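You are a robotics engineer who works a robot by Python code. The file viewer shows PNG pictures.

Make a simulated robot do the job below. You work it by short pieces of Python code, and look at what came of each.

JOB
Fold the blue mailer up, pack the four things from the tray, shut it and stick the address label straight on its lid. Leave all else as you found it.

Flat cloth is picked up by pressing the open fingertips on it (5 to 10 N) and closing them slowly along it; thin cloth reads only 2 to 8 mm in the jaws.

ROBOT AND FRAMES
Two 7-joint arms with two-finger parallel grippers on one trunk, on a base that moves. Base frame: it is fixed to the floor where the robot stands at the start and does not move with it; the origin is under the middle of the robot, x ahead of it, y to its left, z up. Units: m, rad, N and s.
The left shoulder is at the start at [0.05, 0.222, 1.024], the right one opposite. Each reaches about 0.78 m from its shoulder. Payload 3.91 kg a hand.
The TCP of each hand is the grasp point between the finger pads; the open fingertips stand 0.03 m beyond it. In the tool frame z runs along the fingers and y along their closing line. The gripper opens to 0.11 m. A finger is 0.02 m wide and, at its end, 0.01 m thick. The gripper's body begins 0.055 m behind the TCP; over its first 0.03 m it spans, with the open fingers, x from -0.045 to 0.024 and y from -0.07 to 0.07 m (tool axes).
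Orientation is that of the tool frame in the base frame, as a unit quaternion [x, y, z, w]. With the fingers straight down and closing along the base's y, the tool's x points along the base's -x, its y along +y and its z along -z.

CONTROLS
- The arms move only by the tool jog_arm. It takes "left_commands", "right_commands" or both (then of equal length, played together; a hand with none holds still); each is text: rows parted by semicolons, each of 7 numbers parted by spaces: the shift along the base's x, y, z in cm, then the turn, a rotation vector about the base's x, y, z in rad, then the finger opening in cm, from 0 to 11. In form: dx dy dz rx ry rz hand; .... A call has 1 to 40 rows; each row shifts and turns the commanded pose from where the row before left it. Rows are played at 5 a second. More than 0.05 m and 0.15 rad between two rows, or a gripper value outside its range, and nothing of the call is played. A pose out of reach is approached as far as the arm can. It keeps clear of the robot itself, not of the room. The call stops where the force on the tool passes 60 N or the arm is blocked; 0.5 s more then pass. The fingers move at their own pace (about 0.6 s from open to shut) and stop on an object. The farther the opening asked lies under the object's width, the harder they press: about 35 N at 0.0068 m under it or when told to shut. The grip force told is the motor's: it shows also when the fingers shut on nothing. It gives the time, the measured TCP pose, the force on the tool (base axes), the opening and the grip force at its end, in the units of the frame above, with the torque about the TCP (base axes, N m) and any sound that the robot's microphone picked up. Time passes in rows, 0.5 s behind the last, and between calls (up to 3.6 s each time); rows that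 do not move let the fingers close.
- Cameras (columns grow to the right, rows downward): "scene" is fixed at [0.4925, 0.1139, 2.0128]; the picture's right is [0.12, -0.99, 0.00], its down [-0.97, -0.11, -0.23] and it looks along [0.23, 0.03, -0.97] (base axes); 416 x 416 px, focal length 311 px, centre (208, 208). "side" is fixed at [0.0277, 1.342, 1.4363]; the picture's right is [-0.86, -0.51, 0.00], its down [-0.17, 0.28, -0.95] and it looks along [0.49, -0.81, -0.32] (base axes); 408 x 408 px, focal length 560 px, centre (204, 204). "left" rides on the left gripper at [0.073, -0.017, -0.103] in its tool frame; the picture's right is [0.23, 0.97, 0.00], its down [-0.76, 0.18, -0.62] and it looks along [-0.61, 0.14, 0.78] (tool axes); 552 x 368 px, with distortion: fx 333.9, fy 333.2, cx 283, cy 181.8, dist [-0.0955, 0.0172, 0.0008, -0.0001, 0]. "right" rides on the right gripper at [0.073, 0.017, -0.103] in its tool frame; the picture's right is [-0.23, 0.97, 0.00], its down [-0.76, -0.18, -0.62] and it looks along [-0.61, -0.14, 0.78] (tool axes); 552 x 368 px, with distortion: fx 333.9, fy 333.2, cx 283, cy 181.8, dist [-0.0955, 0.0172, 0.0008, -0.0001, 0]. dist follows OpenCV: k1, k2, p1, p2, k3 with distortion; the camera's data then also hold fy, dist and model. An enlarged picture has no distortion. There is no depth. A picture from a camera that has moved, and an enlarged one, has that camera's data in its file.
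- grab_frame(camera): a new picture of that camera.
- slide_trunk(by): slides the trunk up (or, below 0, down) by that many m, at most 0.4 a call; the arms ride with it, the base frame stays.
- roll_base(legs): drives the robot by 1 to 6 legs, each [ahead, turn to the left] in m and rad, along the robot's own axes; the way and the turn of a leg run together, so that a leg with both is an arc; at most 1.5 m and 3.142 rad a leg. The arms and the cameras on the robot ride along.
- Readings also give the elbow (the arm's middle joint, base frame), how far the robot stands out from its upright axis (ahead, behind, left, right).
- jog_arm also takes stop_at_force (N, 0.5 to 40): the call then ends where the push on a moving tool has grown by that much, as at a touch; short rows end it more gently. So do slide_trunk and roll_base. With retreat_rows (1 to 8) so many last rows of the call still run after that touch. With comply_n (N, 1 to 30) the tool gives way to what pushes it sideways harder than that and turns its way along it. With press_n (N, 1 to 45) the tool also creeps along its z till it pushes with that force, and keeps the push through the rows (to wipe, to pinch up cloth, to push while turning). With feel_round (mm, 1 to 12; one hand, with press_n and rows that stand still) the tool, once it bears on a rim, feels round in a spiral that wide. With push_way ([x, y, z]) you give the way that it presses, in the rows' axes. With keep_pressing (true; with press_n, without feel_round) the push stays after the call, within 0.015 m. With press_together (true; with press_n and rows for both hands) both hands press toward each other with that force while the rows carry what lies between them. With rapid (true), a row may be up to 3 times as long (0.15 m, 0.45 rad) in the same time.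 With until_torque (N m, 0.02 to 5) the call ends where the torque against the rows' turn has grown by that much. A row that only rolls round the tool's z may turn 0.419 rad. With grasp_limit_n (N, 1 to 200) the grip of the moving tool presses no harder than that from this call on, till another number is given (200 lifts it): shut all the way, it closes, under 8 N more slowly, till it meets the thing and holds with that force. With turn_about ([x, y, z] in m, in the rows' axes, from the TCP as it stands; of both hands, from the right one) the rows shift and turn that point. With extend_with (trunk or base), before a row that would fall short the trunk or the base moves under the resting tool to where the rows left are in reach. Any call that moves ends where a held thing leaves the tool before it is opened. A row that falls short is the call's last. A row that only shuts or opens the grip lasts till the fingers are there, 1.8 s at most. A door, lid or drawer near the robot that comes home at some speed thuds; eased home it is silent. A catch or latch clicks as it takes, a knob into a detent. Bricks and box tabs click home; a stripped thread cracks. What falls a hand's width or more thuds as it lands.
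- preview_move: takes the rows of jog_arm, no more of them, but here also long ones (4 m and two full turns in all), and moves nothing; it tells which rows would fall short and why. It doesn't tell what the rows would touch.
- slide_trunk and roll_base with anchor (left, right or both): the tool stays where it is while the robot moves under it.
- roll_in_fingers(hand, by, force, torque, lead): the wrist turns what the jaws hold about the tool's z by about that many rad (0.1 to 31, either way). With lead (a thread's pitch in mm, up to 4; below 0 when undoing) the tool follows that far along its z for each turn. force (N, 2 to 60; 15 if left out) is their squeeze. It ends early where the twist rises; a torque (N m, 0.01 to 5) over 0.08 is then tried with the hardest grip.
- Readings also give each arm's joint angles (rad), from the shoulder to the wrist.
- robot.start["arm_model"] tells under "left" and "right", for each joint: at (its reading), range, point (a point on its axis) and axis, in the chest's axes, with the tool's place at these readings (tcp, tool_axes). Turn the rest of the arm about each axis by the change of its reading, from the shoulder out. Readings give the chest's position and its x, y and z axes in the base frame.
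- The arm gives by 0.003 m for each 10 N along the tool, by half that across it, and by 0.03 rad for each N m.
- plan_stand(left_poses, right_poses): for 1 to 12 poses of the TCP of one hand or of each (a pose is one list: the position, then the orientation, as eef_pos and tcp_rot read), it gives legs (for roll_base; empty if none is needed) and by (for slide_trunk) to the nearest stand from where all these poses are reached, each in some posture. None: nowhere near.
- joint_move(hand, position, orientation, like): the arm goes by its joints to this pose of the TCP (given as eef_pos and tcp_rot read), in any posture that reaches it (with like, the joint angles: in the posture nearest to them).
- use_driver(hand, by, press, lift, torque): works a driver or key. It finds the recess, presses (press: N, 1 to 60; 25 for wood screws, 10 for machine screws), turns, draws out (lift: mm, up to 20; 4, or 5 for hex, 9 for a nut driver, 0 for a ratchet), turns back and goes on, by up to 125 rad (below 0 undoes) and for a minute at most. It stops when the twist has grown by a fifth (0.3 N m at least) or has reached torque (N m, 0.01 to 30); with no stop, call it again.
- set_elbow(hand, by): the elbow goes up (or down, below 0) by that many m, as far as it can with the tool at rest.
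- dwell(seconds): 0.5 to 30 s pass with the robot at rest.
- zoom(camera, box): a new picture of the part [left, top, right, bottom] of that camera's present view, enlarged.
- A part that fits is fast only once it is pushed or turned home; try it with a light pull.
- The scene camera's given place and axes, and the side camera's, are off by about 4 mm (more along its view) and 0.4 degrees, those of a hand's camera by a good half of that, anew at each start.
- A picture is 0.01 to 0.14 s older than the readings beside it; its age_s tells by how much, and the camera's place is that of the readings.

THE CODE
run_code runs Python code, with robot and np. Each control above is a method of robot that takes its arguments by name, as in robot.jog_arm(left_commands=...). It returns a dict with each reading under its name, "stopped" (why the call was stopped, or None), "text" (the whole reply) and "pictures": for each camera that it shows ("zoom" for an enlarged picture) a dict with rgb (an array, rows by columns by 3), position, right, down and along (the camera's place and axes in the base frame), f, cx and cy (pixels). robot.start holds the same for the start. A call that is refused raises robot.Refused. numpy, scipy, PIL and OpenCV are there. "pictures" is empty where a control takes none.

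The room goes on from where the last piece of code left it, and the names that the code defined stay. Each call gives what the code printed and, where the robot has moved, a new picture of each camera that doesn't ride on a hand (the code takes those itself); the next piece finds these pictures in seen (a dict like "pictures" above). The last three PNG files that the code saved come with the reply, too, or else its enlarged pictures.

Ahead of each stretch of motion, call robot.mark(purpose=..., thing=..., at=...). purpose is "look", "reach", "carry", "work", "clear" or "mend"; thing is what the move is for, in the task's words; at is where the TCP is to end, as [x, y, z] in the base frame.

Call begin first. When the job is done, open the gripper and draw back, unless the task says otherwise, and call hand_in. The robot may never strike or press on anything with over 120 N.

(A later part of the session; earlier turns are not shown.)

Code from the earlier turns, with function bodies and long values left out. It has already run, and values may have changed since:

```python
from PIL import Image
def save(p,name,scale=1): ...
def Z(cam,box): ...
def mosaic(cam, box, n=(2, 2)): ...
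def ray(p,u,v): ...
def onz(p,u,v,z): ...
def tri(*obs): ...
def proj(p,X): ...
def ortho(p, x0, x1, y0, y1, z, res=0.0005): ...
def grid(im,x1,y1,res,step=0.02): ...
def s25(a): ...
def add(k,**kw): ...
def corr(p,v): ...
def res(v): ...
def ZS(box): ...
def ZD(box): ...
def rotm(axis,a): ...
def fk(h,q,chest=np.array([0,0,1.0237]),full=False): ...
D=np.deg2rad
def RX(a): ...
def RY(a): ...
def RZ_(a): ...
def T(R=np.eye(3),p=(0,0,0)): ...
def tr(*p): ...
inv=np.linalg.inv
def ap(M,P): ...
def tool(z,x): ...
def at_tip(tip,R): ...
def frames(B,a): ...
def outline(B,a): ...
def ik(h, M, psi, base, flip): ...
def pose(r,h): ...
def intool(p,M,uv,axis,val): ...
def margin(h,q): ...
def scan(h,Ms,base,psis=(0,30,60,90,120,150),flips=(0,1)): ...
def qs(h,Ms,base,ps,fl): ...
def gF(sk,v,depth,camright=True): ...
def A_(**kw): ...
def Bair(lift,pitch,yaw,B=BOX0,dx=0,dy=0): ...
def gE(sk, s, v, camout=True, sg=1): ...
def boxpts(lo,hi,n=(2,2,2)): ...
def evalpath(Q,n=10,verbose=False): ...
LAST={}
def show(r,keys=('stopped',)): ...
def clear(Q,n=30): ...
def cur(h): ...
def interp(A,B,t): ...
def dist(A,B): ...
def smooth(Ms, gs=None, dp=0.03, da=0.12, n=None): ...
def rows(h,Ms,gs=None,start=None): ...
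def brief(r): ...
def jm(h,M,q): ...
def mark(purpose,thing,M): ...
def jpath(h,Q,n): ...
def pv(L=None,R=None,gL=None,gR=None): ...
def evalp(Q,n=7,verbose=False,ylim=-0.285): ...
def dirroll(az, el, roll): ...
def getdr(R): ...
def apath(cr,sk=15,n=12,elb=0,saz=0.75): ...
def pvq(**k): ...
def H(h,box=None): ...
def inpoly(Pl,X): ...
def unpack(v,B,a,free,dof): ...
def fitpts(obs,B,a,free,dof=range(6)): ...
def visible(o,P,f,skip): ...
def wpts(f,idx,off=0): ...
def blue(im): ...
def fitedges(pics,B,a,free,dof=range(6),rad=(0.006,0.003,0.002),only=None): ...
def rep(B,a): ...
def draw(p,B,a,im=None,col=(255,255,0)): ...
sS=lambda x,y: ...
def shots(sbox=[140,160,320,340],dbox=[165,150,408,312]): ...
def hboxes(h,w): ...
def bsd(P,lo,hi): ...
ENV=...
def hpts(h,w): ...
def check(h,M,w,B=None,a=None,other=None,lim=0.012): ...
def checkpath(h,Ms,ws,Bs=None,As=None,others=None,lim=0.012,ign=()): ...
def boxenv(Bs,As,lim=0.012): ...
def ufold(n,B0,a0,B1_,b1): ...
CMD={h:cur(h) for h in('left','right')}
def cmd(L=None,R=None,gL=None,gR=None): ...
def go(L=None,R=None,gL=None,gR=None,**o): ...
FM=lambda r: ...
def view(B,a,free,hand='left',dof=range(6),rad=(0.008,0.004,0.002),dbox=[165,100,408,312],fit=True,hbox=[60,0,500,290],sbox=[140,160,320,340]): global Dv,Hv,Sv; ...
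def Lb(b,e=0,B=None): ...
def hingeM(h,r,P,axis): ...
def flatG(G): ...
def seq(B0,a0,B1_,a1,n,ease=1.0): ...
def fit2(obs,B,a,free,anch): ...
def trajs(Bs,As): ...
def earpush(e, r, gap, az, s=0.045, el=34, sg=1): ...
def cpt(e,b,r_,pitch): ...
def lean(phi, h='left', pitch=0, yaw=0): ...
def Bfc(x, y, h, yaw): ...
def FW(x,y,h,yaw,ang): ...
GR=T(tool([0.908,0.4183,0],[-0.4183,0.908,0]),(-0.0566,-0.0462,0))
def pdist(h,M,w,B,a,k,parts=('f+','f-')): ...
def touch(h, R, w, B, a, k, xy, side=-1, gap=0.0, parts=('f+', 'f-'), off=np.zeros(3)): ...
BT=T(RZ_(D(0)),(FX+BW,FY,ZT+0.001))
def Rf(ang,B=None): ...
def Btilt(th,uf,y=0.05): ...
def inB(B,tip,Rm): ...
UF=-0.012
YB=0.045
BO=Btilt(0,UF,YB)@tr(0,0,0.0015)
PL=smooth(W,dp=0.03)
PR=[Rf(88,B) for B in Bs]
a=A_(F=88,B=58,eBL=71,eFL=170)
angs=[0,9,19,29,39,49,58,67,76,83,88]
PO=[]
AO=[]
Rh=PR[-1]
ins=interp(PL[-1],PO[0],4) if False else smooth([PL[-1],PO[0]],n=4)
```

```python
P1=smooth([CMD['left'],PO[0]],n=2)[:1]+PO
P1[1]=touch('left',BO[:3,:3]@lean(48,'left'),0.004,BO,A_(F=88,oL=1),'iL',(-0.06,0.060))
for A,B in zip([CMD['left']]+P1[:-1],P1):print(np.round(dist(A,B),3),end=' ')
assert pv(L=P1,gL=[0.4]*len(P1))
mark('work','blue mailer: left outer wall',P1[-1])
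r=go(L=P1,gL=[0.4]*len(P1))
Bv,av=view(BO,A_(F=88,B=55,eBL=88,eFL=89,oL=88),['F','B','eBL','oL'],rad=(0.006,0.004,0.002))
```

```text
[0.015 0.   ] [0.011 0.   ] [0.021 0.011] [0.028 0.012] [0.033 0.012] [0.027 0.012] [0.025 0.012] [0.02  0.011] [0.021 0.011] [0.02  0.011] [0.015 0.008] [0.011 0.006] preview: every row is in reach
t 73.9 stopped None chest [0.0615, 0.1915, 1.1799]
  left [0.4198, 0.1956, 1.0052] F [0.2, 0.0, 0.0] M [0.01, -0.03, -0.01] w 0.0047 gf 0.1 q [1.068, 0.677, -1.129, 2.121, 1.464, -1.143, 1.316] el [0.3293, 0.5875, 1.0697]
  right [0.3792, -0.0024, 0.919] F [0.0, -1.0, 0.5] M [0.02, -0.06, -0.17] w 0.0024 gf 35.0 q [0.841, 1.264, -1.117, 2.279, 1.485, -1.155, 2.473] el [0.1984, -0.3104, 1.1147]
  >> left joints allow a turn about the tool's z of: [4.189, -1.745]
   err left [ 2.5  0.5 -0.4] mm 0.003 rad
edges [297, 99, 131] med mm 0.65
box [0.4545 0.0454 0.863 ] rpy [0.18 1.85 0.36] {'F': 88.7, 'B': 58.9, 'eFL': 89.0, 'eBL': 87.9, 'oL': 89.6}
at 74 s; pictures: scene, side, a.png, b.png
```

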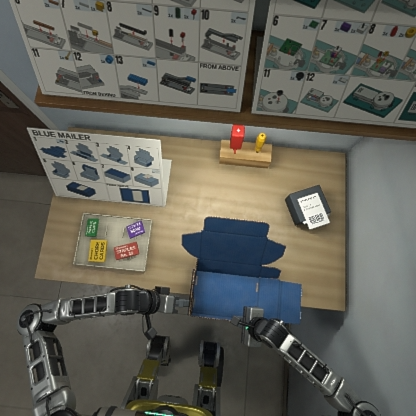

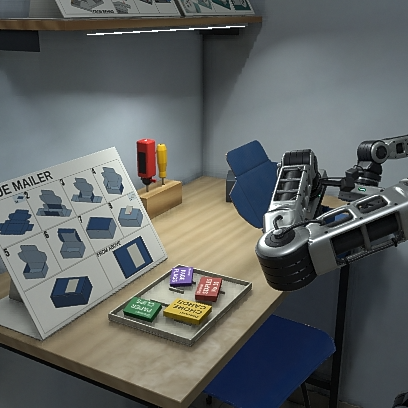

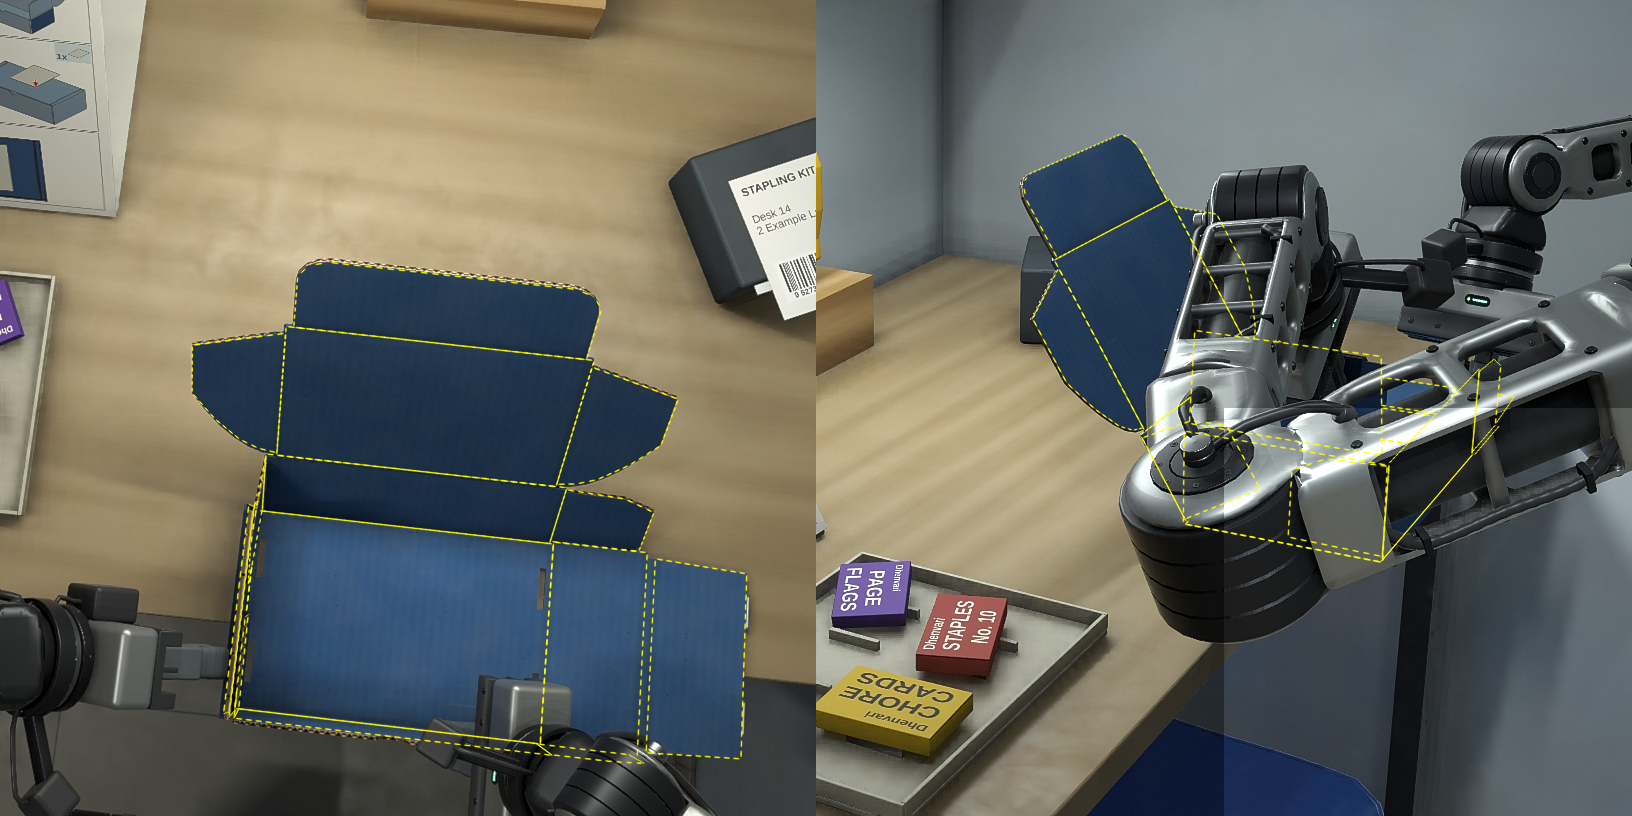

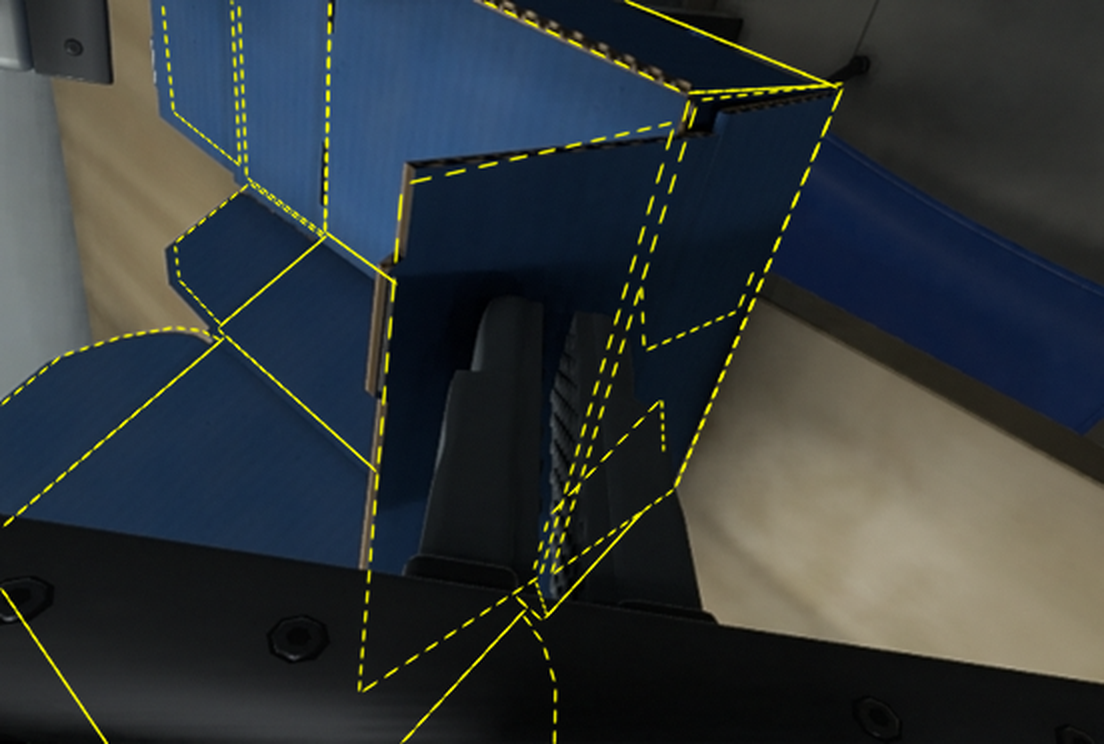

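```python
def rollpose(B,vc,wc,g,ln,u=-0.035,h='left',pitch=0):
    # inner finger's pad tip corner at (vc,wc); opening g
    sg=1 if h=='left' else -1
    Rm=RY(D(pitch))@lean(ln,h)
    c=RY(D(pitch))@np.array([0,sg*np.cos(D(ln)),-np.sin(D(ln))])
    return inB(B,np.array([u,sg*vc,wc])+c*g/2,Rm)
print(ap(inv(BO),ap(CMD['left'],(0,-0.002,0.03))))
B30=Btilt(30,UF,YB)
def tiltpath(th,n,ln1=40):
    Ls=[];Rs=[];gs=[];Bs=[]
    for k in range(1,n+1):
        t=k/n;s=t*t*(3-2*t)*0.5+t*0.5
        B=Btilt(th*s,UF,YB);g=0.004+(0.06-0.004)*t
        Bs.append(B);Rs.append(frames(B,A_(F=88))['F']@GR);gs.append(g*100)
        Ls.append(rollpose(B,0.1290-0.005*t,0.1236-0.002*t,g,42+(ln1-42)*t))
    return Ls,Rs,gs,Bs
Ls,Rs,gs,Bs=tiltpath(30,6)
for M,N in zip(Ls,Rs):print(M[:3,3],N[:3,3])
pv(L=Ls,R=Rs,gL=gs,gR=[0]*6)
print(pvq(L=Ls,R=Rs))
checkpath('left',Ls,gs,Bs,A_(F=88,B=85,eBL=89,eFL=89,oL=88),[('right',M,0.0025) for M in Rs])
checkpath('right',Rs,0.25,Bs,A_(F=88,B=85,eBL=89,eFL=89,oL=88))
print(LAST['r']['text'])
```

```text
[-0.035   0.129   0.1236]
[0.4084 0.1975 0.999 ] [ 0.3762 -0.0023  0.9119]
[0.396  0.1999 0.9922] [ 0.3715 -0.0024  0.9055]
[0.3827 0.2023 0.9836] [ 0.3669 -0.0025  0.8975]
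[0.3708 0.2047 0.9738] [ 0.3631 -0.0026  0.8891]
[0.3618 0.2072 0.9641] [ 0.3606 -0.0026  0.8816]
[0.3568 0.2098 0.9563] [ 0.3592 -0.0026  0.8763]
preview: left hand would fall short: row 6 (row 6: joint 4 at its end (1 is at the shoulder); short by 0.008 m and 0.052 rad; the last pose is in reach with the trunk moved by 0.05 m; with extend_with the robot looks for a place from which the rows are in reach)
left hand would fall short: row 6 (row 6: joint 4 at its end (1 is at the shoulder)
 clearance left (mm,row): {'f-:iL': (-3, 5)}
 clearance right (mm,row): {'f+:F': (0, 1), 'f-:F': (0, 1)}
time: 73.9
left_eef_pos: [0.4198, 0.1956, 1.0052]
left_tcp_rot: [-0.007, 0.934, -0.358, 0.004]
left_ft_force: [0.2, 0.0, 0.0]
left_wrist_torque: [0.01, -0.03, -0.01]
left_gripper_width: 0.0047
left_finger_force: 0.1
left_joint angles: [1.068, 0.677, -1.129, 2.121, 1.464, -1.143, 1.316]
left_elbow: [0.3293, 0.5875, 1.0697]
right_eef_pos: [0.3792, -0.0024, 0.919]
right_tcp_rot: [0.685, 0.697, 0.159, -0.14]
right_ft_force: [0.0, -1.0, 0.5]
right_wrist_torque: [0.02, -0.06, -0.17]
right_gripper_width: 0.0024
right_finger_force: 35.0
right_joint angles: [0.841, 1.264, -1.117, 2.279, 1.485, -1.155, 2.473]
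right_elbow: [0.1984, -0.3104, 1.1147]
left joints allow a turn about the tool's z of: [4.189, -1.745]
trunk travel left (down, up): [-0.421, 0.061]
robot x, y, heading: [0.0613, 0.1913, 0.006]
stands out: [0.402, 0.293, 0.463, 0.567]
chest position: [0.0615, 0.1915, 1.1799]
chest axes: [[1.0, 0.0009, 0.0001], [-0.0009, 1.0, -0.0001], [-0.0001, 0.0001, 1.0]]
at 74 s; pictures: scene, side
```

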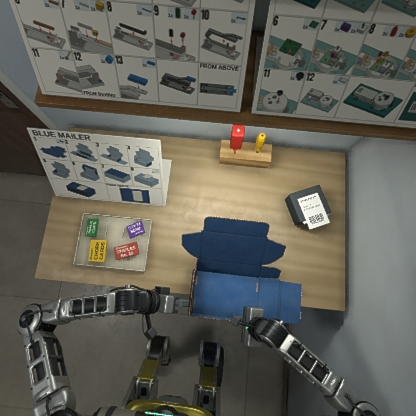

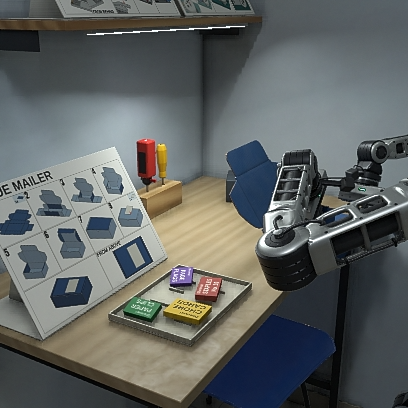

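```python
PIT=14;TH=30
def tiltpath(th,n,ln1=40,pit=PIT):
    Ls=[];Rs=[];gs=[];Bs=[]
    for k in range(1,n+1):
        t=k/n;s=t*t*(3-2*t)*0.5+t*0.5
        B=Btilt(th*s,UF,YB);g=0.004+(0.06-0.004)*t
        Bs.append(B);Rs.append(frames(B,A_(F=88))['F']@GR);gs.append(g*100)
        Ls.append(rollpose(B,0.1290-0.002*t,0.1236-0.002*t,g,42+(ln1-42)*t,pitch=pit*s))
    return Ls,Rs,gs,Bs
Ls,Rs,gs,Bs=tiltpath(TH,6)
B30=Bs[-1]
def panel(al,r):
    # point on the inner wall's pushed face, r from its crease
    b=min(al*0.6,90) if al<150 else 90
    i=al-b
    f=frames(np.eye(4),A_(oL=90,bL=b,iL=i))['iL']
    return ap(f,(0,r,-0.0015)),b,i
KEY=[(0,.043,.06,40),(15,.043,.06,40),(30,.044,.06,40),(45,.045,.06,40),(60,.046,.06,39),(75,.047,.06,32),(90,.047,.0595,25),(105,.047,.056,18),(120,.047,.05,12),(135,.047,.043,7),(150,.047,.033,3),(165,.047,.0225,1),(175,.047,.015,0)]
RL=[];RG=[];RA=[]
for al,rr,g,ln in KEY:
    p,b,i=panel(al,rr)
    if al>=60: g=(0.1180-p[1])/np.cos(D(ln))
    RL.append(rollpose(B30,p[1],p[2]+0.002,g,ln,pitch=PIT));RG.append(g*100);RA.append(A_(F=88,B=88,eBL=89,eFL=89,oL=90,bL=b,iL=i))
    print(al,p.round(4),round(g,4),ln,RL[-1][:3,3],check('left',RL[-1],g,B30,RA[-1],('right',Rs[-1],0.0025),0.01))
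pv(L=Ls+RL,R=Rs+[Rs[-1]]*len(RL),gL=gs+RG,gR=[0]*(6+len(RL)))
checkpath('left',Ls,gs,Bs,A_(F=88,B=85,eBL=89,eFL=89,oL=88),[('right',M,0.0025) for M in Rs])
```

```text
0 [0.     0.1173 0.1227] 0.06 40 [0.3562 0.2031 0.9593] {'f-:iL': -5}
15 [0.     0.1051 0.1215] 0.06 40 [0.3569 0.1909 0.9583] {'f-:iL': -4}
30 [0.     0.0931 0.1182] 0.06 40 [0.3588 0.179  0.9555] {'f-:iL': -2}
45 [0.     0.0821 0.1119] 0.06 40 [0.3622 0.168  0.95  ] {'f-:iL': -1}
60 [0.     0.0729 0.1028] 0.058 39 [0.3665 0.158  0.9434] {'f+:eFL': 3, 'f+:oL': 1, 'f+:bL': 1, 'f+:iL': 7, 'f-:iL': 0}
75 [0.     0.0662 0.0914] 0.0611 32 [0.3711 0.1518 0.9376] {'f+:eFL': 3, 'f+:oL': 1, 'f+:bL': 5, 'f-:iL': 1}
90 [0.     0.0635 0.0785] 0.0601 25 [0.3762 0.1473 0.9315] {'f+:eFL': 3, 'f+:oL': 1, 'f+:bL': 7, 'f-:iL': 1}
105 [0.     0.0642 0.0654] 0.0565 18 [0.3814 0.1444 0.9252] {'f+:eFL': 3, 'f+:oL': 1, 'f+:bL': 7, 'f-:iL': 1}
120 [0.     0.0682 0.053 ] 0.0509 12 [0.3864 0.1434 0.9186] {'f+:eFL': 3, 'f+:oL': 1, 'f+:bL': 6, 'f-:iL': 1}
135 [0.     0.0751 0.042 ] 0.0432 7 [0.391  0.1443 0.912 ] {'f+:eFL': 3, 'f+:oL': 1, 'f+:bL': 5, 'f-:iL': 1}
150 [0.     0.0845 0.0332] 0.0335 3 [0.3948 0.147  0.9063] {'wrist:tuck': 9, 'f+:eFL': 3, 'f+:oL': 1, 'f+:bL': 3, 'f+:iL': 9, 'f-:iL': 1}
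165 [0.     0.0957 0.0282] 0.0223 1 [0.3971 0.1516 0.9026] {'wrist:tuck': 8, 'f+:eFL': 3, 'f+:oL': 1, 'f+:bL': 1, 'f+:iL': 8, 'f-:iL': 0}
175 [0.     0.1037 0.0265] 0.0143 0 [0.3978 0.1551 0.9013] {'wrist:tuck': 8, 'f+:eFL': 3, 'f-:eFL': 8, 'f+:oL': 1, 'f+:bL': 1, 'f-:bL': 4, 'f+:iL': 7, 'f-:iL': 0}
preview: every row is in reach
 clearance left (mm,row): {'f-:iL': (-2, 5)}
at 74 s; pictures: scene, side
```

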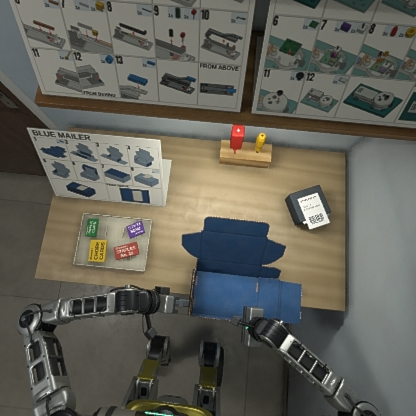

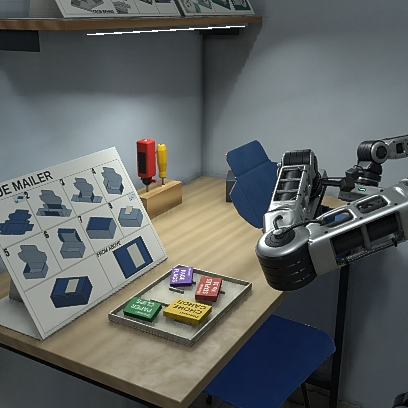

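```python
PIT=10
def tiltpath(th,n,ln1=40,pit=PIT):
    Ls=[];Rs=[];gs=[];Bs=[]
    for k in range(1,n+1):
        t=k/n;s=t*t*(3-2*t)*0.5+t*0.5
        B=Btilt(th*s,UF,YB);g=0.004+(0.06-0.004)*t
        Bs.append(B);Rs.append(frames(B,A_(F=88))['F']@GR);gs.append(g*100)
        Ls.append(rollpose(B,0.1290+0.0005*t,0.1236-0.001*t,g,42+(ln1-42)*t,pitch=pit*s))
    return Ls,Rs,gs,Bs
Ls,Rs,gs,Bs=tiltpath(TH,7);B30=Bs[-1]
w=checkpath('left',Ls,gs,Bs,A_(F=88,B=88,eBL=89,eFL=89,oL=88),[('right',M,0.0025) for M in Rs])
assert pv(L=Ls,R=Rs,gL=gs,gR=[0]*7)
mark('work','blue mailer: back wall upright',Rs[-1])
r=go(L=Ls,R=Rs,gL=gs,gR=[0]*7)
Bv,av=view(B30,A_(F=88,B=80,eBL=88,eFL=89,oL=88),['B'],fit=False)
```

```text
clearance left (mm,row): {'f-:iL': (0, 1)}
preview: every row is in reach
t 75.8 stopped None chest [0.0615, 0.1914, 1.1799]
  left [0.3588, 0.2151, 0.957] F [0.4, 0.8, 0.9] M [-0.05, -0.01, 0.01] w 0.0594 gf 0.0 q [0.855, 0.826, -1.265, 2.487, 0.796, -1.068, 1.464] el [0.2782, 0.6205, 1.0437]
  right [0.3579, -0.0029, 0.8769] F [-0.4, -1.3, -0.3] M [-0.1, -0.06, -0.08] w 0.0024 gf 35.4 q [0.469, 1.431, -1.237, 2.487, 0.407, -0.653, 2.864] el [0.1454, -0.3239, 1.1296]
  >> left joints allow a turn about the tool's z of: [5.934, -2.443]
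  >> right joints allow a turn about the tool's z of: [0.175, -6.109]
   err left [ 2.  -0.2 -0.4] mm 0.004 rad
   err right [-1.3 -0.3  0.6] mm 0.011 rad
box [0.4525 0.0452 0.8653] rpy [  0.   -30.     0.97] {'F': 88.0, 'B': 80.0, 'eFL': 89.0, 'eBL': 88.0, 'oL': 88.0}
at 76 s; pictures: scene, side, a.png, b.png
```

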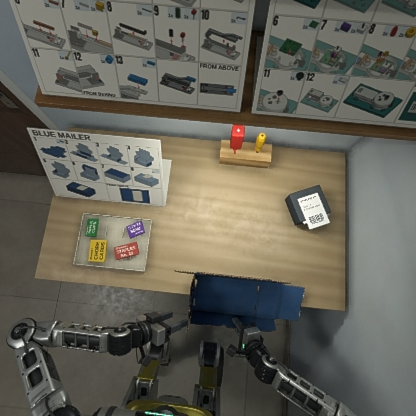

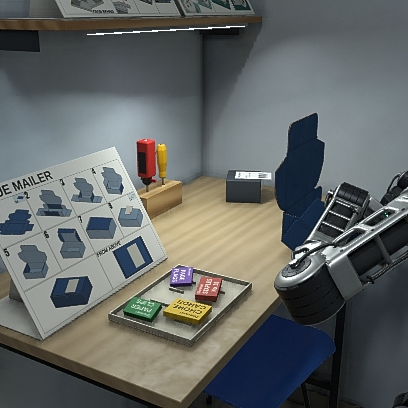

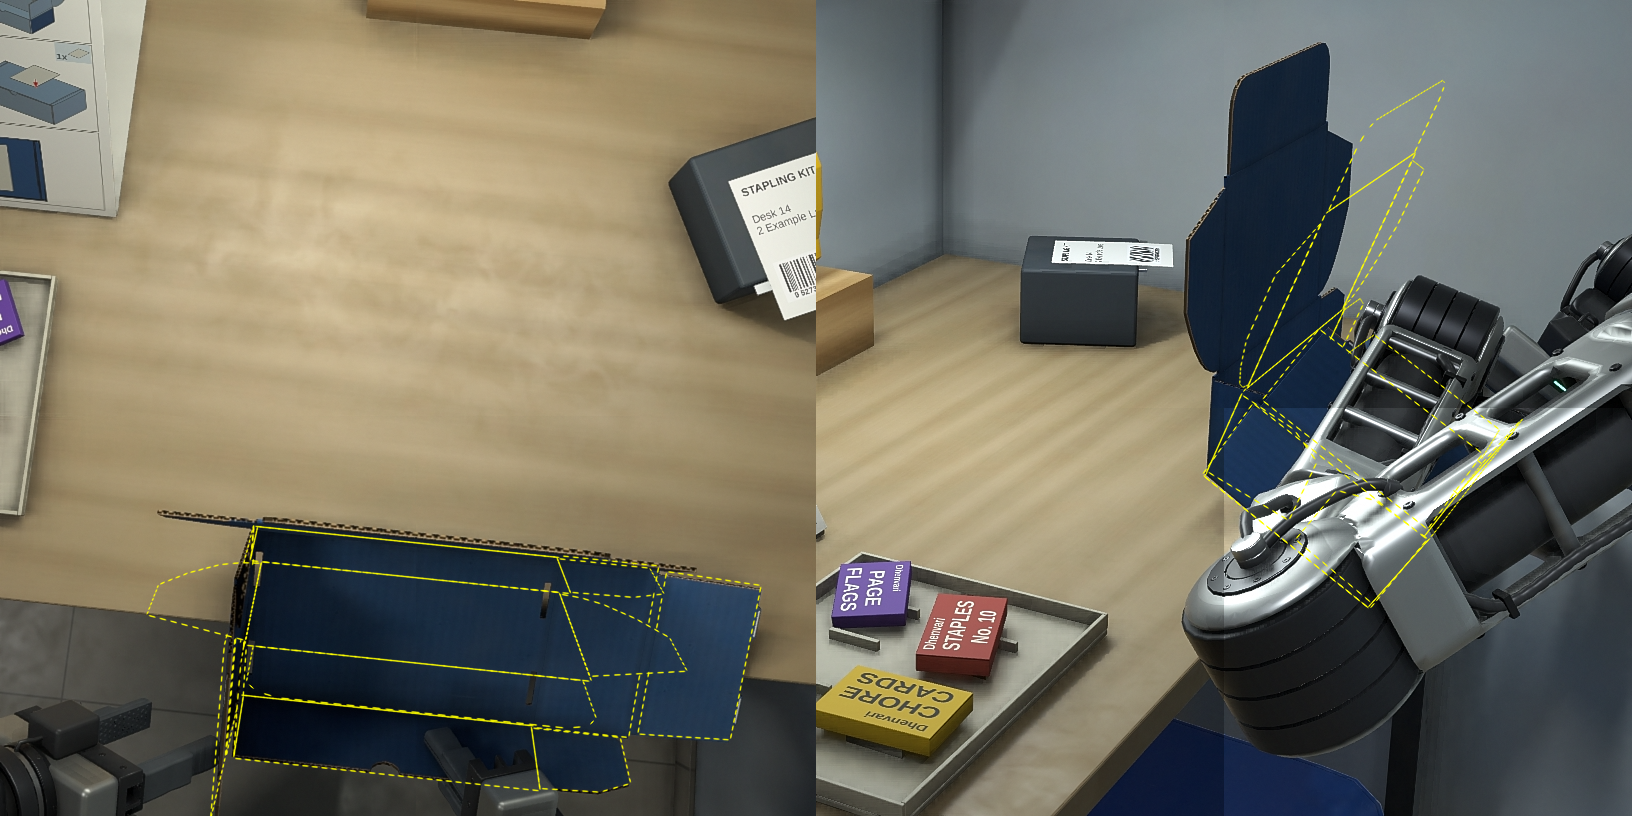

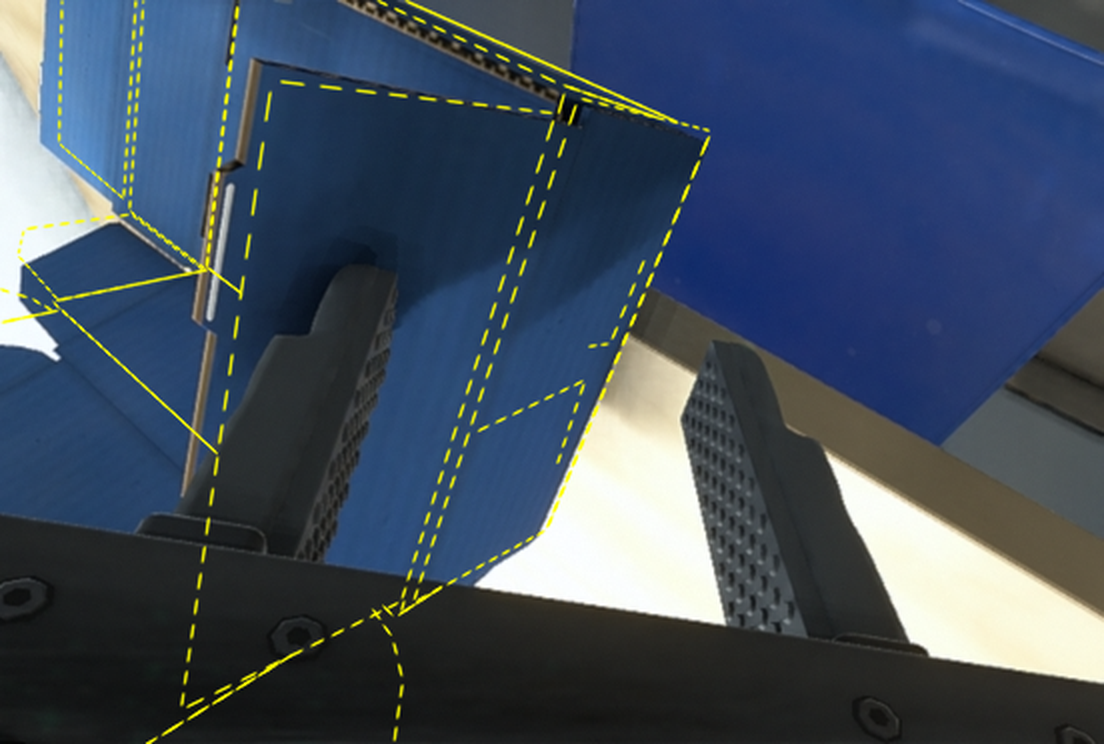

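```python
Bv,av=view(B30,A_(F=88,B=60,eBL=88,eFL=89,oL=88),['B','lid','oL'],rad=(0.006,0.004,0.002),dbox=[200,90,400,290])
z1=Z('scene',[180,255,240,315]);z2=Z('side',[265,195,335,265]);z3=H('right',[0,0,552,368])
ims=[Image.fromarray(z['rgb']) for z in(z1,z2,z3)]
ims=[im.resize((int(im.width*700/im.height),700),Image.LANCZOS) for im in ims]
Image.fromarray(np.hstack([np.array(i) for i in ims[:2]])).save('b.png');ims[2].save('c.png')
```

```text
edges [502, 94, 134] med mm 0.37
box [0.4555 0.0447 0.8686] rpy [  0.12 -30.32   0.57] {'F': 88.0, 'B': 61.1, 'lid': -0.1, 'eFL': 89.0, 'eBL': 88.0, 'oL': 90.4}
at 76 s; pictures: a.png, b.png, c.png
```

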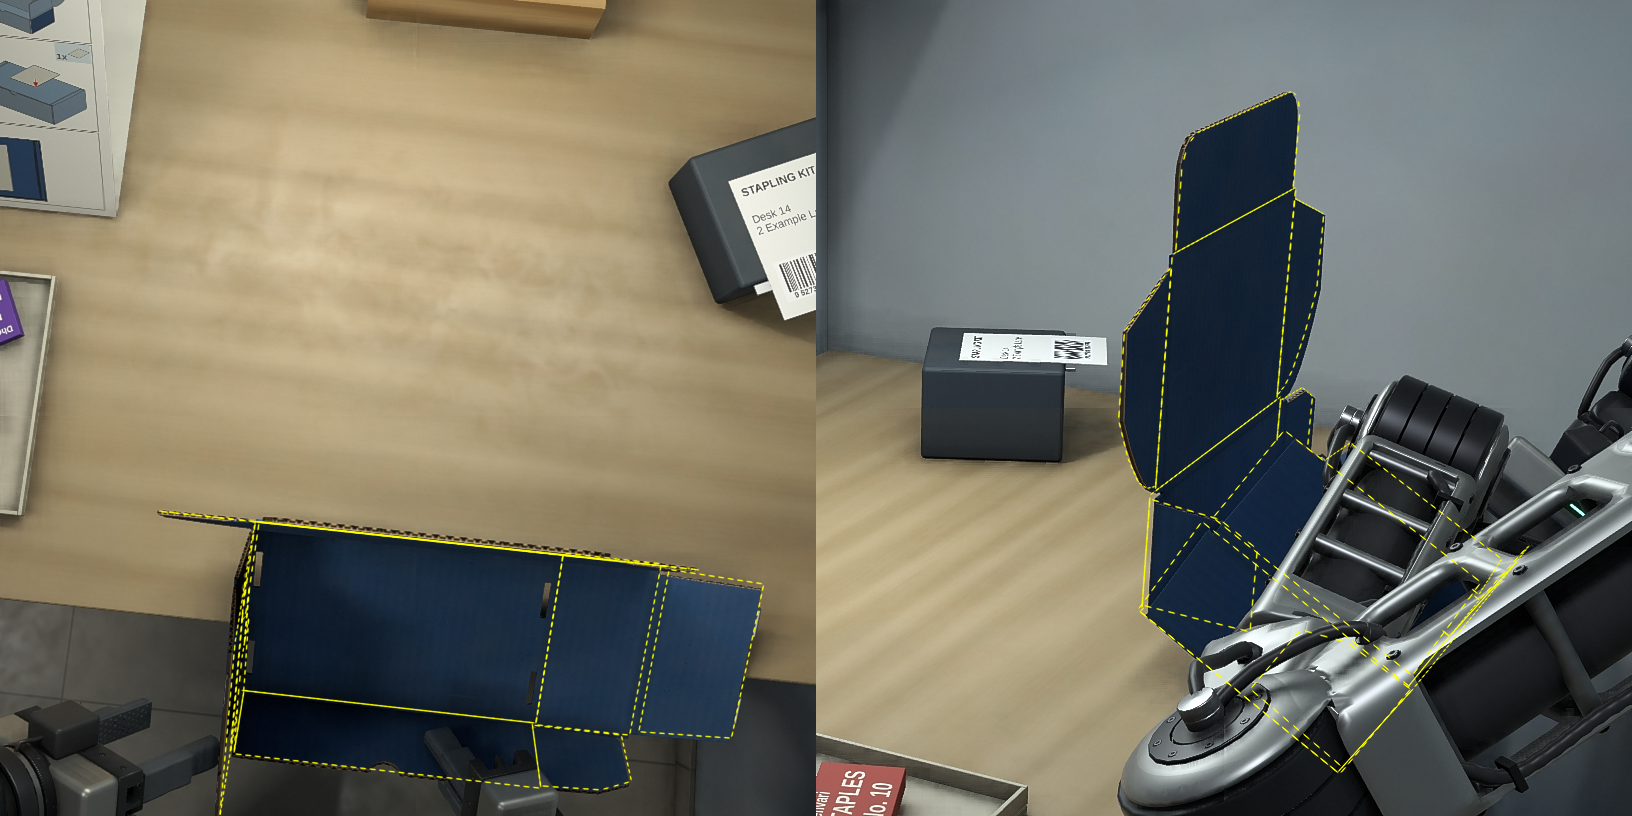

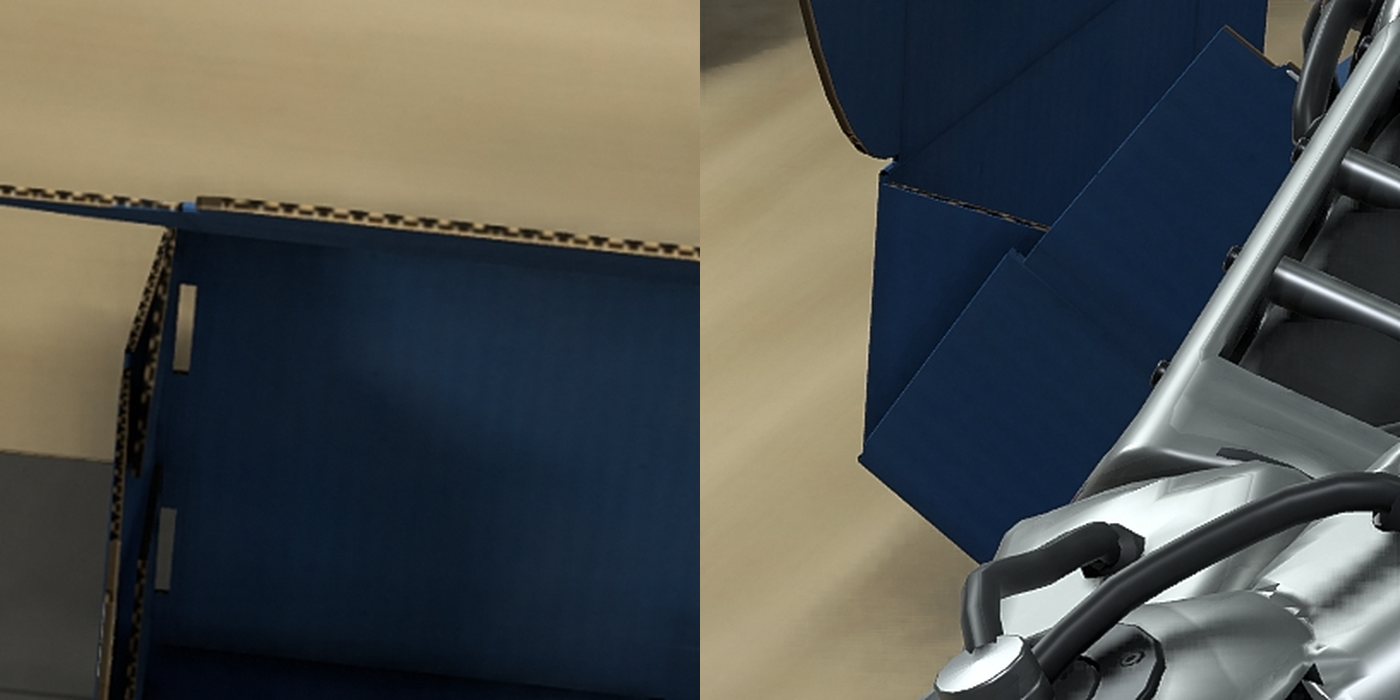

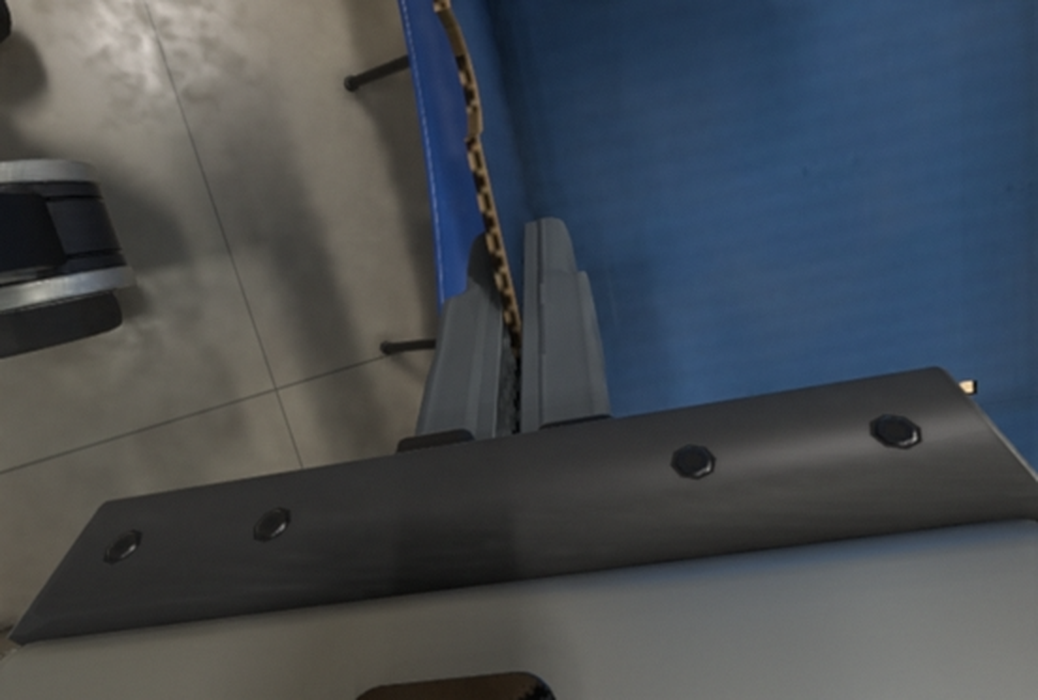

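```python
def Bedge(th,ue,we,y=YB):
    return T(RZ_(D(0.97)),(0.4428-0.017*(y-0.05),y,0.858))@T(RY(D(-th)))@tr(-ue,0,-we)
EK=np.array([(30,-0.012,-0.0015,61),(25.5,-0.006,-0.0015,61),(19,0.008,-0.0015,60),(12,0.028,-0.0015,59),(5.5,0.05,-0.0015,58),(0.5,0.07,-0.001,58),(-2.5,0.0815,0.008,60),(-4.5,0.084,0.023,70),(-6,0.0832,0.038,79),(-7,0.0805,0.051,85),(-7,0.0782,0.060,88),(-7,0.0772,0.063,89)])
Bs=[Bedge(*k[:3]) for k in EK[1:]];n=len(Bs)
Rs=[frames(B,A_(F=88))['F']@GR for B in Bs]
ss=np.clip(np.arange(1,n+1)/6,0,1)
Ls=[rollpose(B,0.1295,0.1226,0.06,40,u=-0.035+0.017*s,pitch=10*(1-s)) for B,s in zip(Bs,ss)]
As=[A_(F=88,B=k[3],eBL=89,eFL=89,oL=88) for k in EK[1:]]
for a_,b_,M,N in zip([CMD['left']]+Ls[:-1],[CMD['right']]+Rs[:-1],Ls,Rs):print(M[:3,3],np.round(dist(a_,M),3),N[:3,3],np.round(dist(b_,N),3))
checkpath('left',Ls,6,Bs,As,[('right',M,0.0025) for M in Rs]);checkpath('right',Rs,0.25,Bs,As)
BF=Bs[-1]
RL=[];RG=[];RA=[]
for al,rr,g,ln in KEY:
    p,b,i=panel(al,rr)
    if al>=60: g=(0.1180-p[1])/np.cos(D(ln))
    RL.append(rollpose(BF,p[1],p[2]+0.002,g,ln,u=-0.018));RG.append(g*100);RA.append(A_(F=88,B=90,eBL=89,eFL=89,oL=90,bL=b,iL=i))
checkpath('left',RL,RG,BF,RA,('right',Rs[-1],0.0025))
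pv(L=Ls+RL,R=Rs+[Rs[-1]]*len(RL),gL=[6]*n+RG,gR=[0]*(n+len(RL)))
print(robot.start['text'] if 'text' in robot.start else robot.start.keys())
z1=Z('scene',[110,290,300,416]);z3=H('left',[0,0,552,368])
Image.fromarray(z1['rgb']).resize((1140,756),Image.LANCZOS).save('b.png');Image.fromarray(z3['rgb']).save('c.png')
```

```text
[0.3619 0.2154 0.9623] [0.007 0.049] [ 0.3555 -0.0027  0.8803] [0.005 0.079]
[0.3635 0.2154 0.9668] [0.005 0.084] [ 0.3454 -0.0029  0.8856] [0.011 0.113]
[0.3604 0.2154 0.9717] [0.006 0.093] [ 0.3299 -0.0031  0.8932] [0.017 0.122]
[0.3546 0.2153 0.9782] [0.009 0.084] [ 0.3127 -0.0034  0.9037] [0.02  0.113]
[0.3482 0.2152 0.9845] [0.009 0.058] [ 0.2972 -0.0037  0.9143] [0.019 0.087]
[0.3457 0.2151 0.9805] [0.005 0.023] [ 0.2885 -0.0038  0.9134] [0.009 0.052]
[0.3464 0.2152 0.969 ] [0.012 0.035] [ 0.2868 -0.0038  0.904 ] [0.01  0.035]
[0.3486 0.2152 0.9564] [0.013 0.026] [ 0.2873 -0.0038  0.8931] [0.011 0.026]
[0.3514 0.2152 0.9447] [0.012 0.017] [ 0.2891 -0.0038  0.8826] [0.011 0.017]
[0.3526 0.2153 0.9355] [0.009 0.   ] [ 0.2902 -0.0038  0.8734] [0.009 0.   ]
[0.3532 0.2153 0.9324] [0.003 0.   ] [ 0.2909 -0.0038  0.8703] [0.003 0.   ]
 clearance left (mm,row): {'f-:iL': (0, 1)}
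 clearance right (mm,row): {'f+:F': (0, 1), 'f-:F': (0, 1)}
 clearance left (mm,row): {'f-:iL': (-4, 1), 'f+:oL': (1, 5), 'f+:bL': (1, 12), 'f+:eFL': (3, 5), 'f+:iL': (7, 13), 'f-:bL': (4, 13), 'f-:eFL': (8, 13), 'f-:oL': (11, 13)}
preview: right hand would fall short: row 4, 5 (row 4: joint 4 at its end (1 is at the shoulder); short by 0.019 m and 0.105 rad; another posture of the arm reaches the last pose; with extend_with the robot looks for a place from which the rows are in reach)
time: 0.0
left_eef_pos: [0.3253, 0.1019, 1.0455]
left_tcp_rot: [0.0, 1.0, -0.001, 0.0]
left_ft_force: [-0.9, 0.5, 0.0]
left_wrist_torque: [0.0, 0.0, -0.07]
left_gripper_width: 0.1099
left_finger_force: 0.0
left_joint angles: [2.03, 0.592, -1.34, 1.925, 2.121, -1.864, 1.463]
left_elbow: [0.2784, 0.3737, 1.1413]
right_eef_pos: [0.4003, -0.238, 1.1748]
right_tcp_rot: [0.0, 1.0, -0.001, 0.001]
right_ft_force: [-0.3, 0.9, 0.4]
right_wrist_torque: [0.02, 0.01, -0.01]
right_gripper_width: 0.11
right_finger_force: 0.1
right_joint angles: [2.82, -0.41, 2.445, 1.304, 0.531, 1.803, 2.648]
right_elbow: [0.1476, -0.1152, 1.2853]
trunk travel left (down, up): [-0.266, 0.217]
robot x, y, heading: [0.0012, 0.0006, 0.002]
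stands out: [0.447, 0.293, 0.435, 0.308]
chest position: [-0.0002, 0.0, 1.0237]
chest axes: [[1.0, 0.0, 0.0], [0.0, 1.0, 0.0], [0.0, 0.0, 1.0]]
at 76 s; pictures: scene, side, b.png, c.png
```

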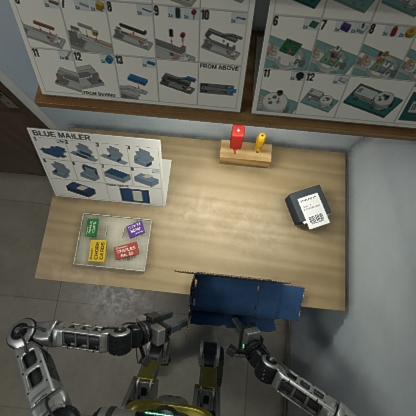

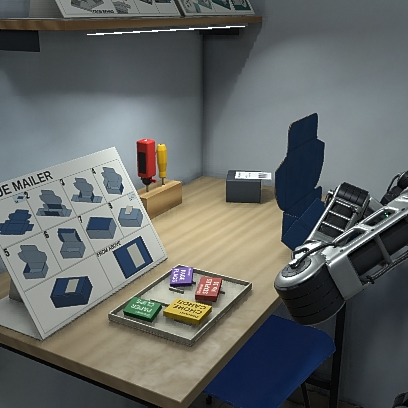

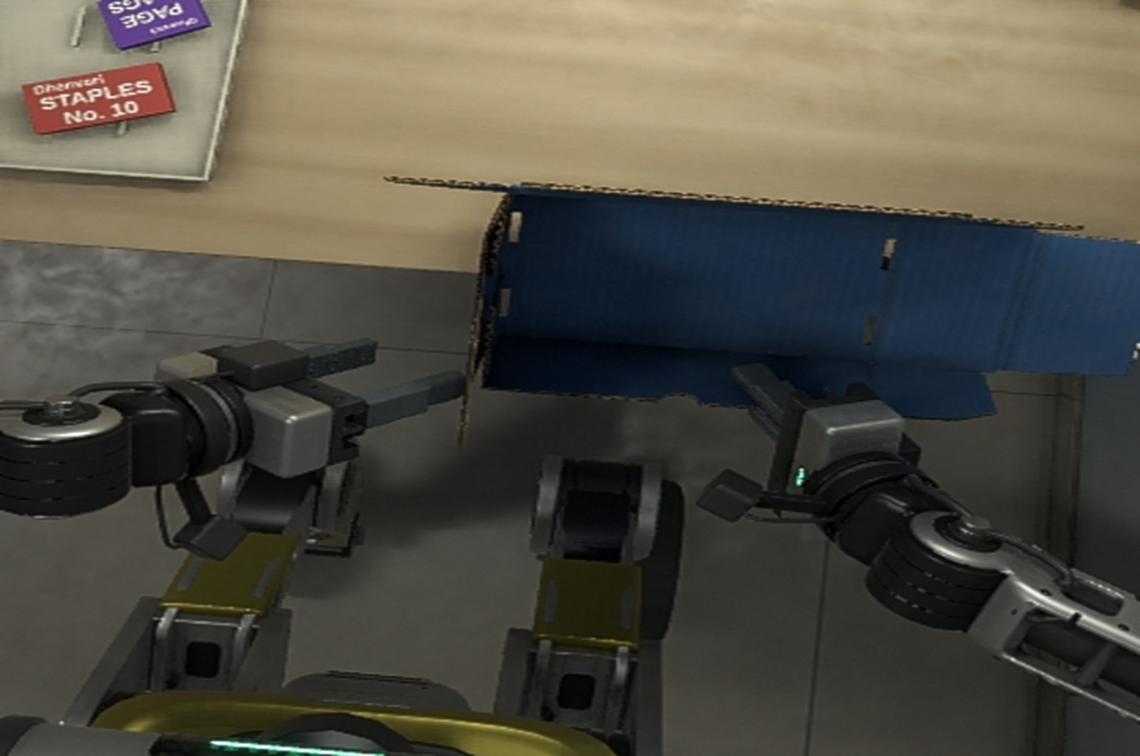

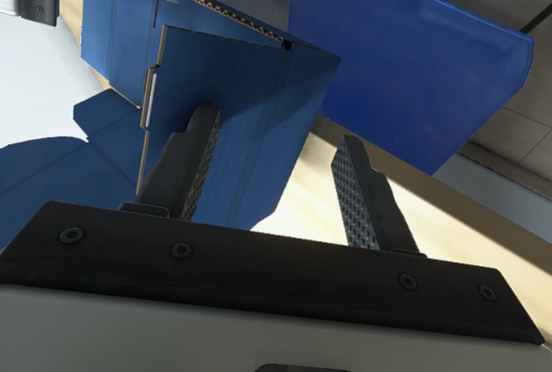

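```python
EK=[(25,-0.012,-0.0015,61),(17.5,-0.009,-0.0015,60),(9.5,0.002,-0.0015,59),(2,0.021,-0.0015,58),(-2.5,0.045,-0.0028,58),(-4,0.068,-0.002,58),(-5,0.0815,0.008,60),(-6,0.084,0.023,70),(-7,0.0832,0.038,79),(-7,0.0805,0.051,85),(-7,0.0782,0.060,88),(-7,0.0772,0.063,89)]
Bs=[Bedge(*k[:3]) for k in EK];n=len(Bs)
Rs=[frames(B,A_(F=88))['F']@GR for B in Bs]
ss=np.clip(np.arange(1,n+1)/5,0,1)
Ls=[rollpose(B,0.1295,0.1226,0.06,40,u=-0.035+0.017*s,pitch=10*(1-s)) for B,s in zip(Bs,ss)]
As=[A_(F=88,B=k[3],eBL=89,eFL=89,oL=88) for k in EK]
for a_,b_,M,N in zip([CMD['left']]+Ls[:-1],[CMD['right']]+Rs[:-1],Ls,Rs):print(M[:3,3],np.round(dist(a_,M),3),N[:3,3],np.round(dist(b_,N),3))
checkpath('left',Ls,6,Bs,As,[('right',M,0.0025) for M in Rs]);checkpath('right',Rs,0.25,Bs,As)
ok=pv(L=Ls+RL,R=Rs+[Rs[-1]]*len(RL),gL=[6]*n+RG,gR=[0]*(n+len(RL)))
```

```text
[0.3687 0.2155 0.9657] [0.015 0.052] [ 0.3612 -0.0026  0.8836] [0.008 0.087]
[0.3836 0.2158 0.9742] [0.017 0.096] [ 0.3623 -0.0026  0.8932] [0.01  0.131]
[0.3927 0.2159 0.9797] [0.011 0.105] [ 0.3572 -0.0027  0.9024] [0.011 0.14 ]
[0.3933 0.2159 0.9842] [0.005 0.096] [ 0.3447 -0.0029  0.9126] [0.016 0.131]
[0.3827 0.2158 0.9897] [0.012 0.044] [ 0.3254 -0.0032  0.9226] [0.022 0.079]
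[0.3631 0.2154 0.992 ] [0.02  0.026] [ 0.3041 -0.0036  0.9265] [0.022 0.026]
[0.3512 0.2152 0.9845] [0.014 0.017] [ 0.291  -0.0038  0.9201] [0.015 0.017]
[0.3493 0.2152 0.9714] [0.013 0.017] [ 0.2881 -0.0038  0.9081] [0.012 0.017]
[0.3503 0.2152 0.958 ] [0.013 0.017] [ 0.288  -0.0038  0.8958] [0.012 0.017]
[0.3514 0.2152 0.9447] [0.013 0.   ] [ 0.2891 -0.0038  0.8826] [0.013 0.   ]
[0.3526 0.2153 0.9355] [0.009 0.   ] [ 0.2902 -0.0038  0.8734] [0.009 0.   ]
[0.3532 0.2153 0.9324] [0.003 0.   ] [ 0.2909 -0.0038  0.8703] [0.003 0.   ]
 clearance left (mm,row): {'f-:iL': (0, 1)}
 clearance right (mm,row): {'f+:F': (0, 1), 'f-:F': (0, 1)}
preview: right hand would fall short: row 7 (row 7: joint 4 at its end (1 is at the shoulder); short by 0.008 m and 0.0 rad; another posture of the arm reaches the last pose; with extend_with the robot looks for a place from which the rows are in reach)
at 76 s; pictures: scene, side
```

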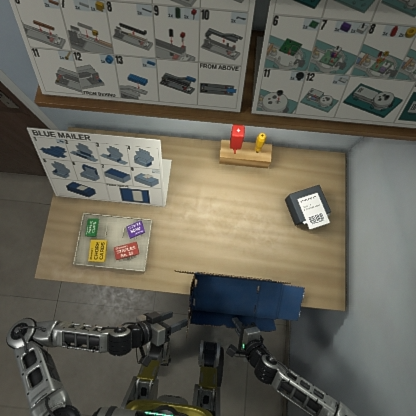

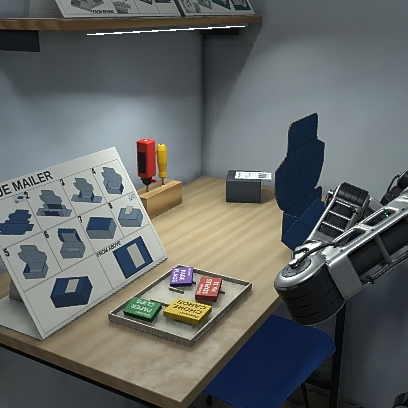

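```python
def mk(tb,dy):
    EK=[(25,-0.012,-0.0015,61),(17.5,-0.009,-0.0015,60),(9.5,0.002,-0.0015,59),(2,0.021,-0.0015,58),(-3,0.045,-0.003,58),(tb+3,0.068,-0.002,58),(tb+1,0.0815,0.008,60),(tb,0.084,0.023,70),(tb,0.0832,0.038,79),(tb,0.0805,0.051,85),(tb,0.0782,0.060,88),(tb,0.0772,0.063,89)]
    n=len(EK);sy=np.clip((np.arange(1,n+1)-1)/5,0,1)
    Bs=[Bedge(*k[:3],y=YB+dy*s) for k,s in zip(EK,sy)]
    Rs=[frames(B,A_(F=88))['F']@GR for B in Bs]
    ss=np.clip(np.arange(1,n+1)/5,0,1)
    Ls=[rollpose(B,0.1295,0.1226,0.06,40,u=-0.035+0.017*s,pitch=10*(1-s)) for B,s in zip(Bs,ss)]
    As=[A_(F=88,B=k[3],eBL=89,eFL=89,oL=88) for k in EK]
    return Bs,Rs,Ls,As
def mkroll(BF,h='left',u=-0.018):
    RL=[];RG=[];RA=[]
    for al,rr,g,ln in KEY:
        p,b,i=panel(al,rr)
        if al>=60: g=(0.1180-p[1])/np.cos(D(ln))
        RL.append(rollpose(BF,p[1],p[2]+0.002,g,ln,u=u,h=h));RG.append(g*100);RA.append(A_(F=88,B=90,eBL=89,eFL=89,oL=90,bL=b,iL=i))
    return RL,RG,RA
for tb,dy in((-10,0),(-8,-0.02),(-10,-0.02)):
    Bs,Rs,Ls,As=mk(tb,dy);RL,RG,RA=mkroll(Bs[-1]);n=len(Bs)
    print(tb,dy);ok=pv(L=Ls+RL,R=Rs+[Rs[-1]]*len(RL),gL=[6]*n+RG,gR=[0]*(n+len(RL)))
```

```text
-10 0
preview: every row is in reach
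-8 -0.02
preview: every row is in reach
-10 -0.02
preview: every row is in reach
at 76 s; pictures: scene, side
```

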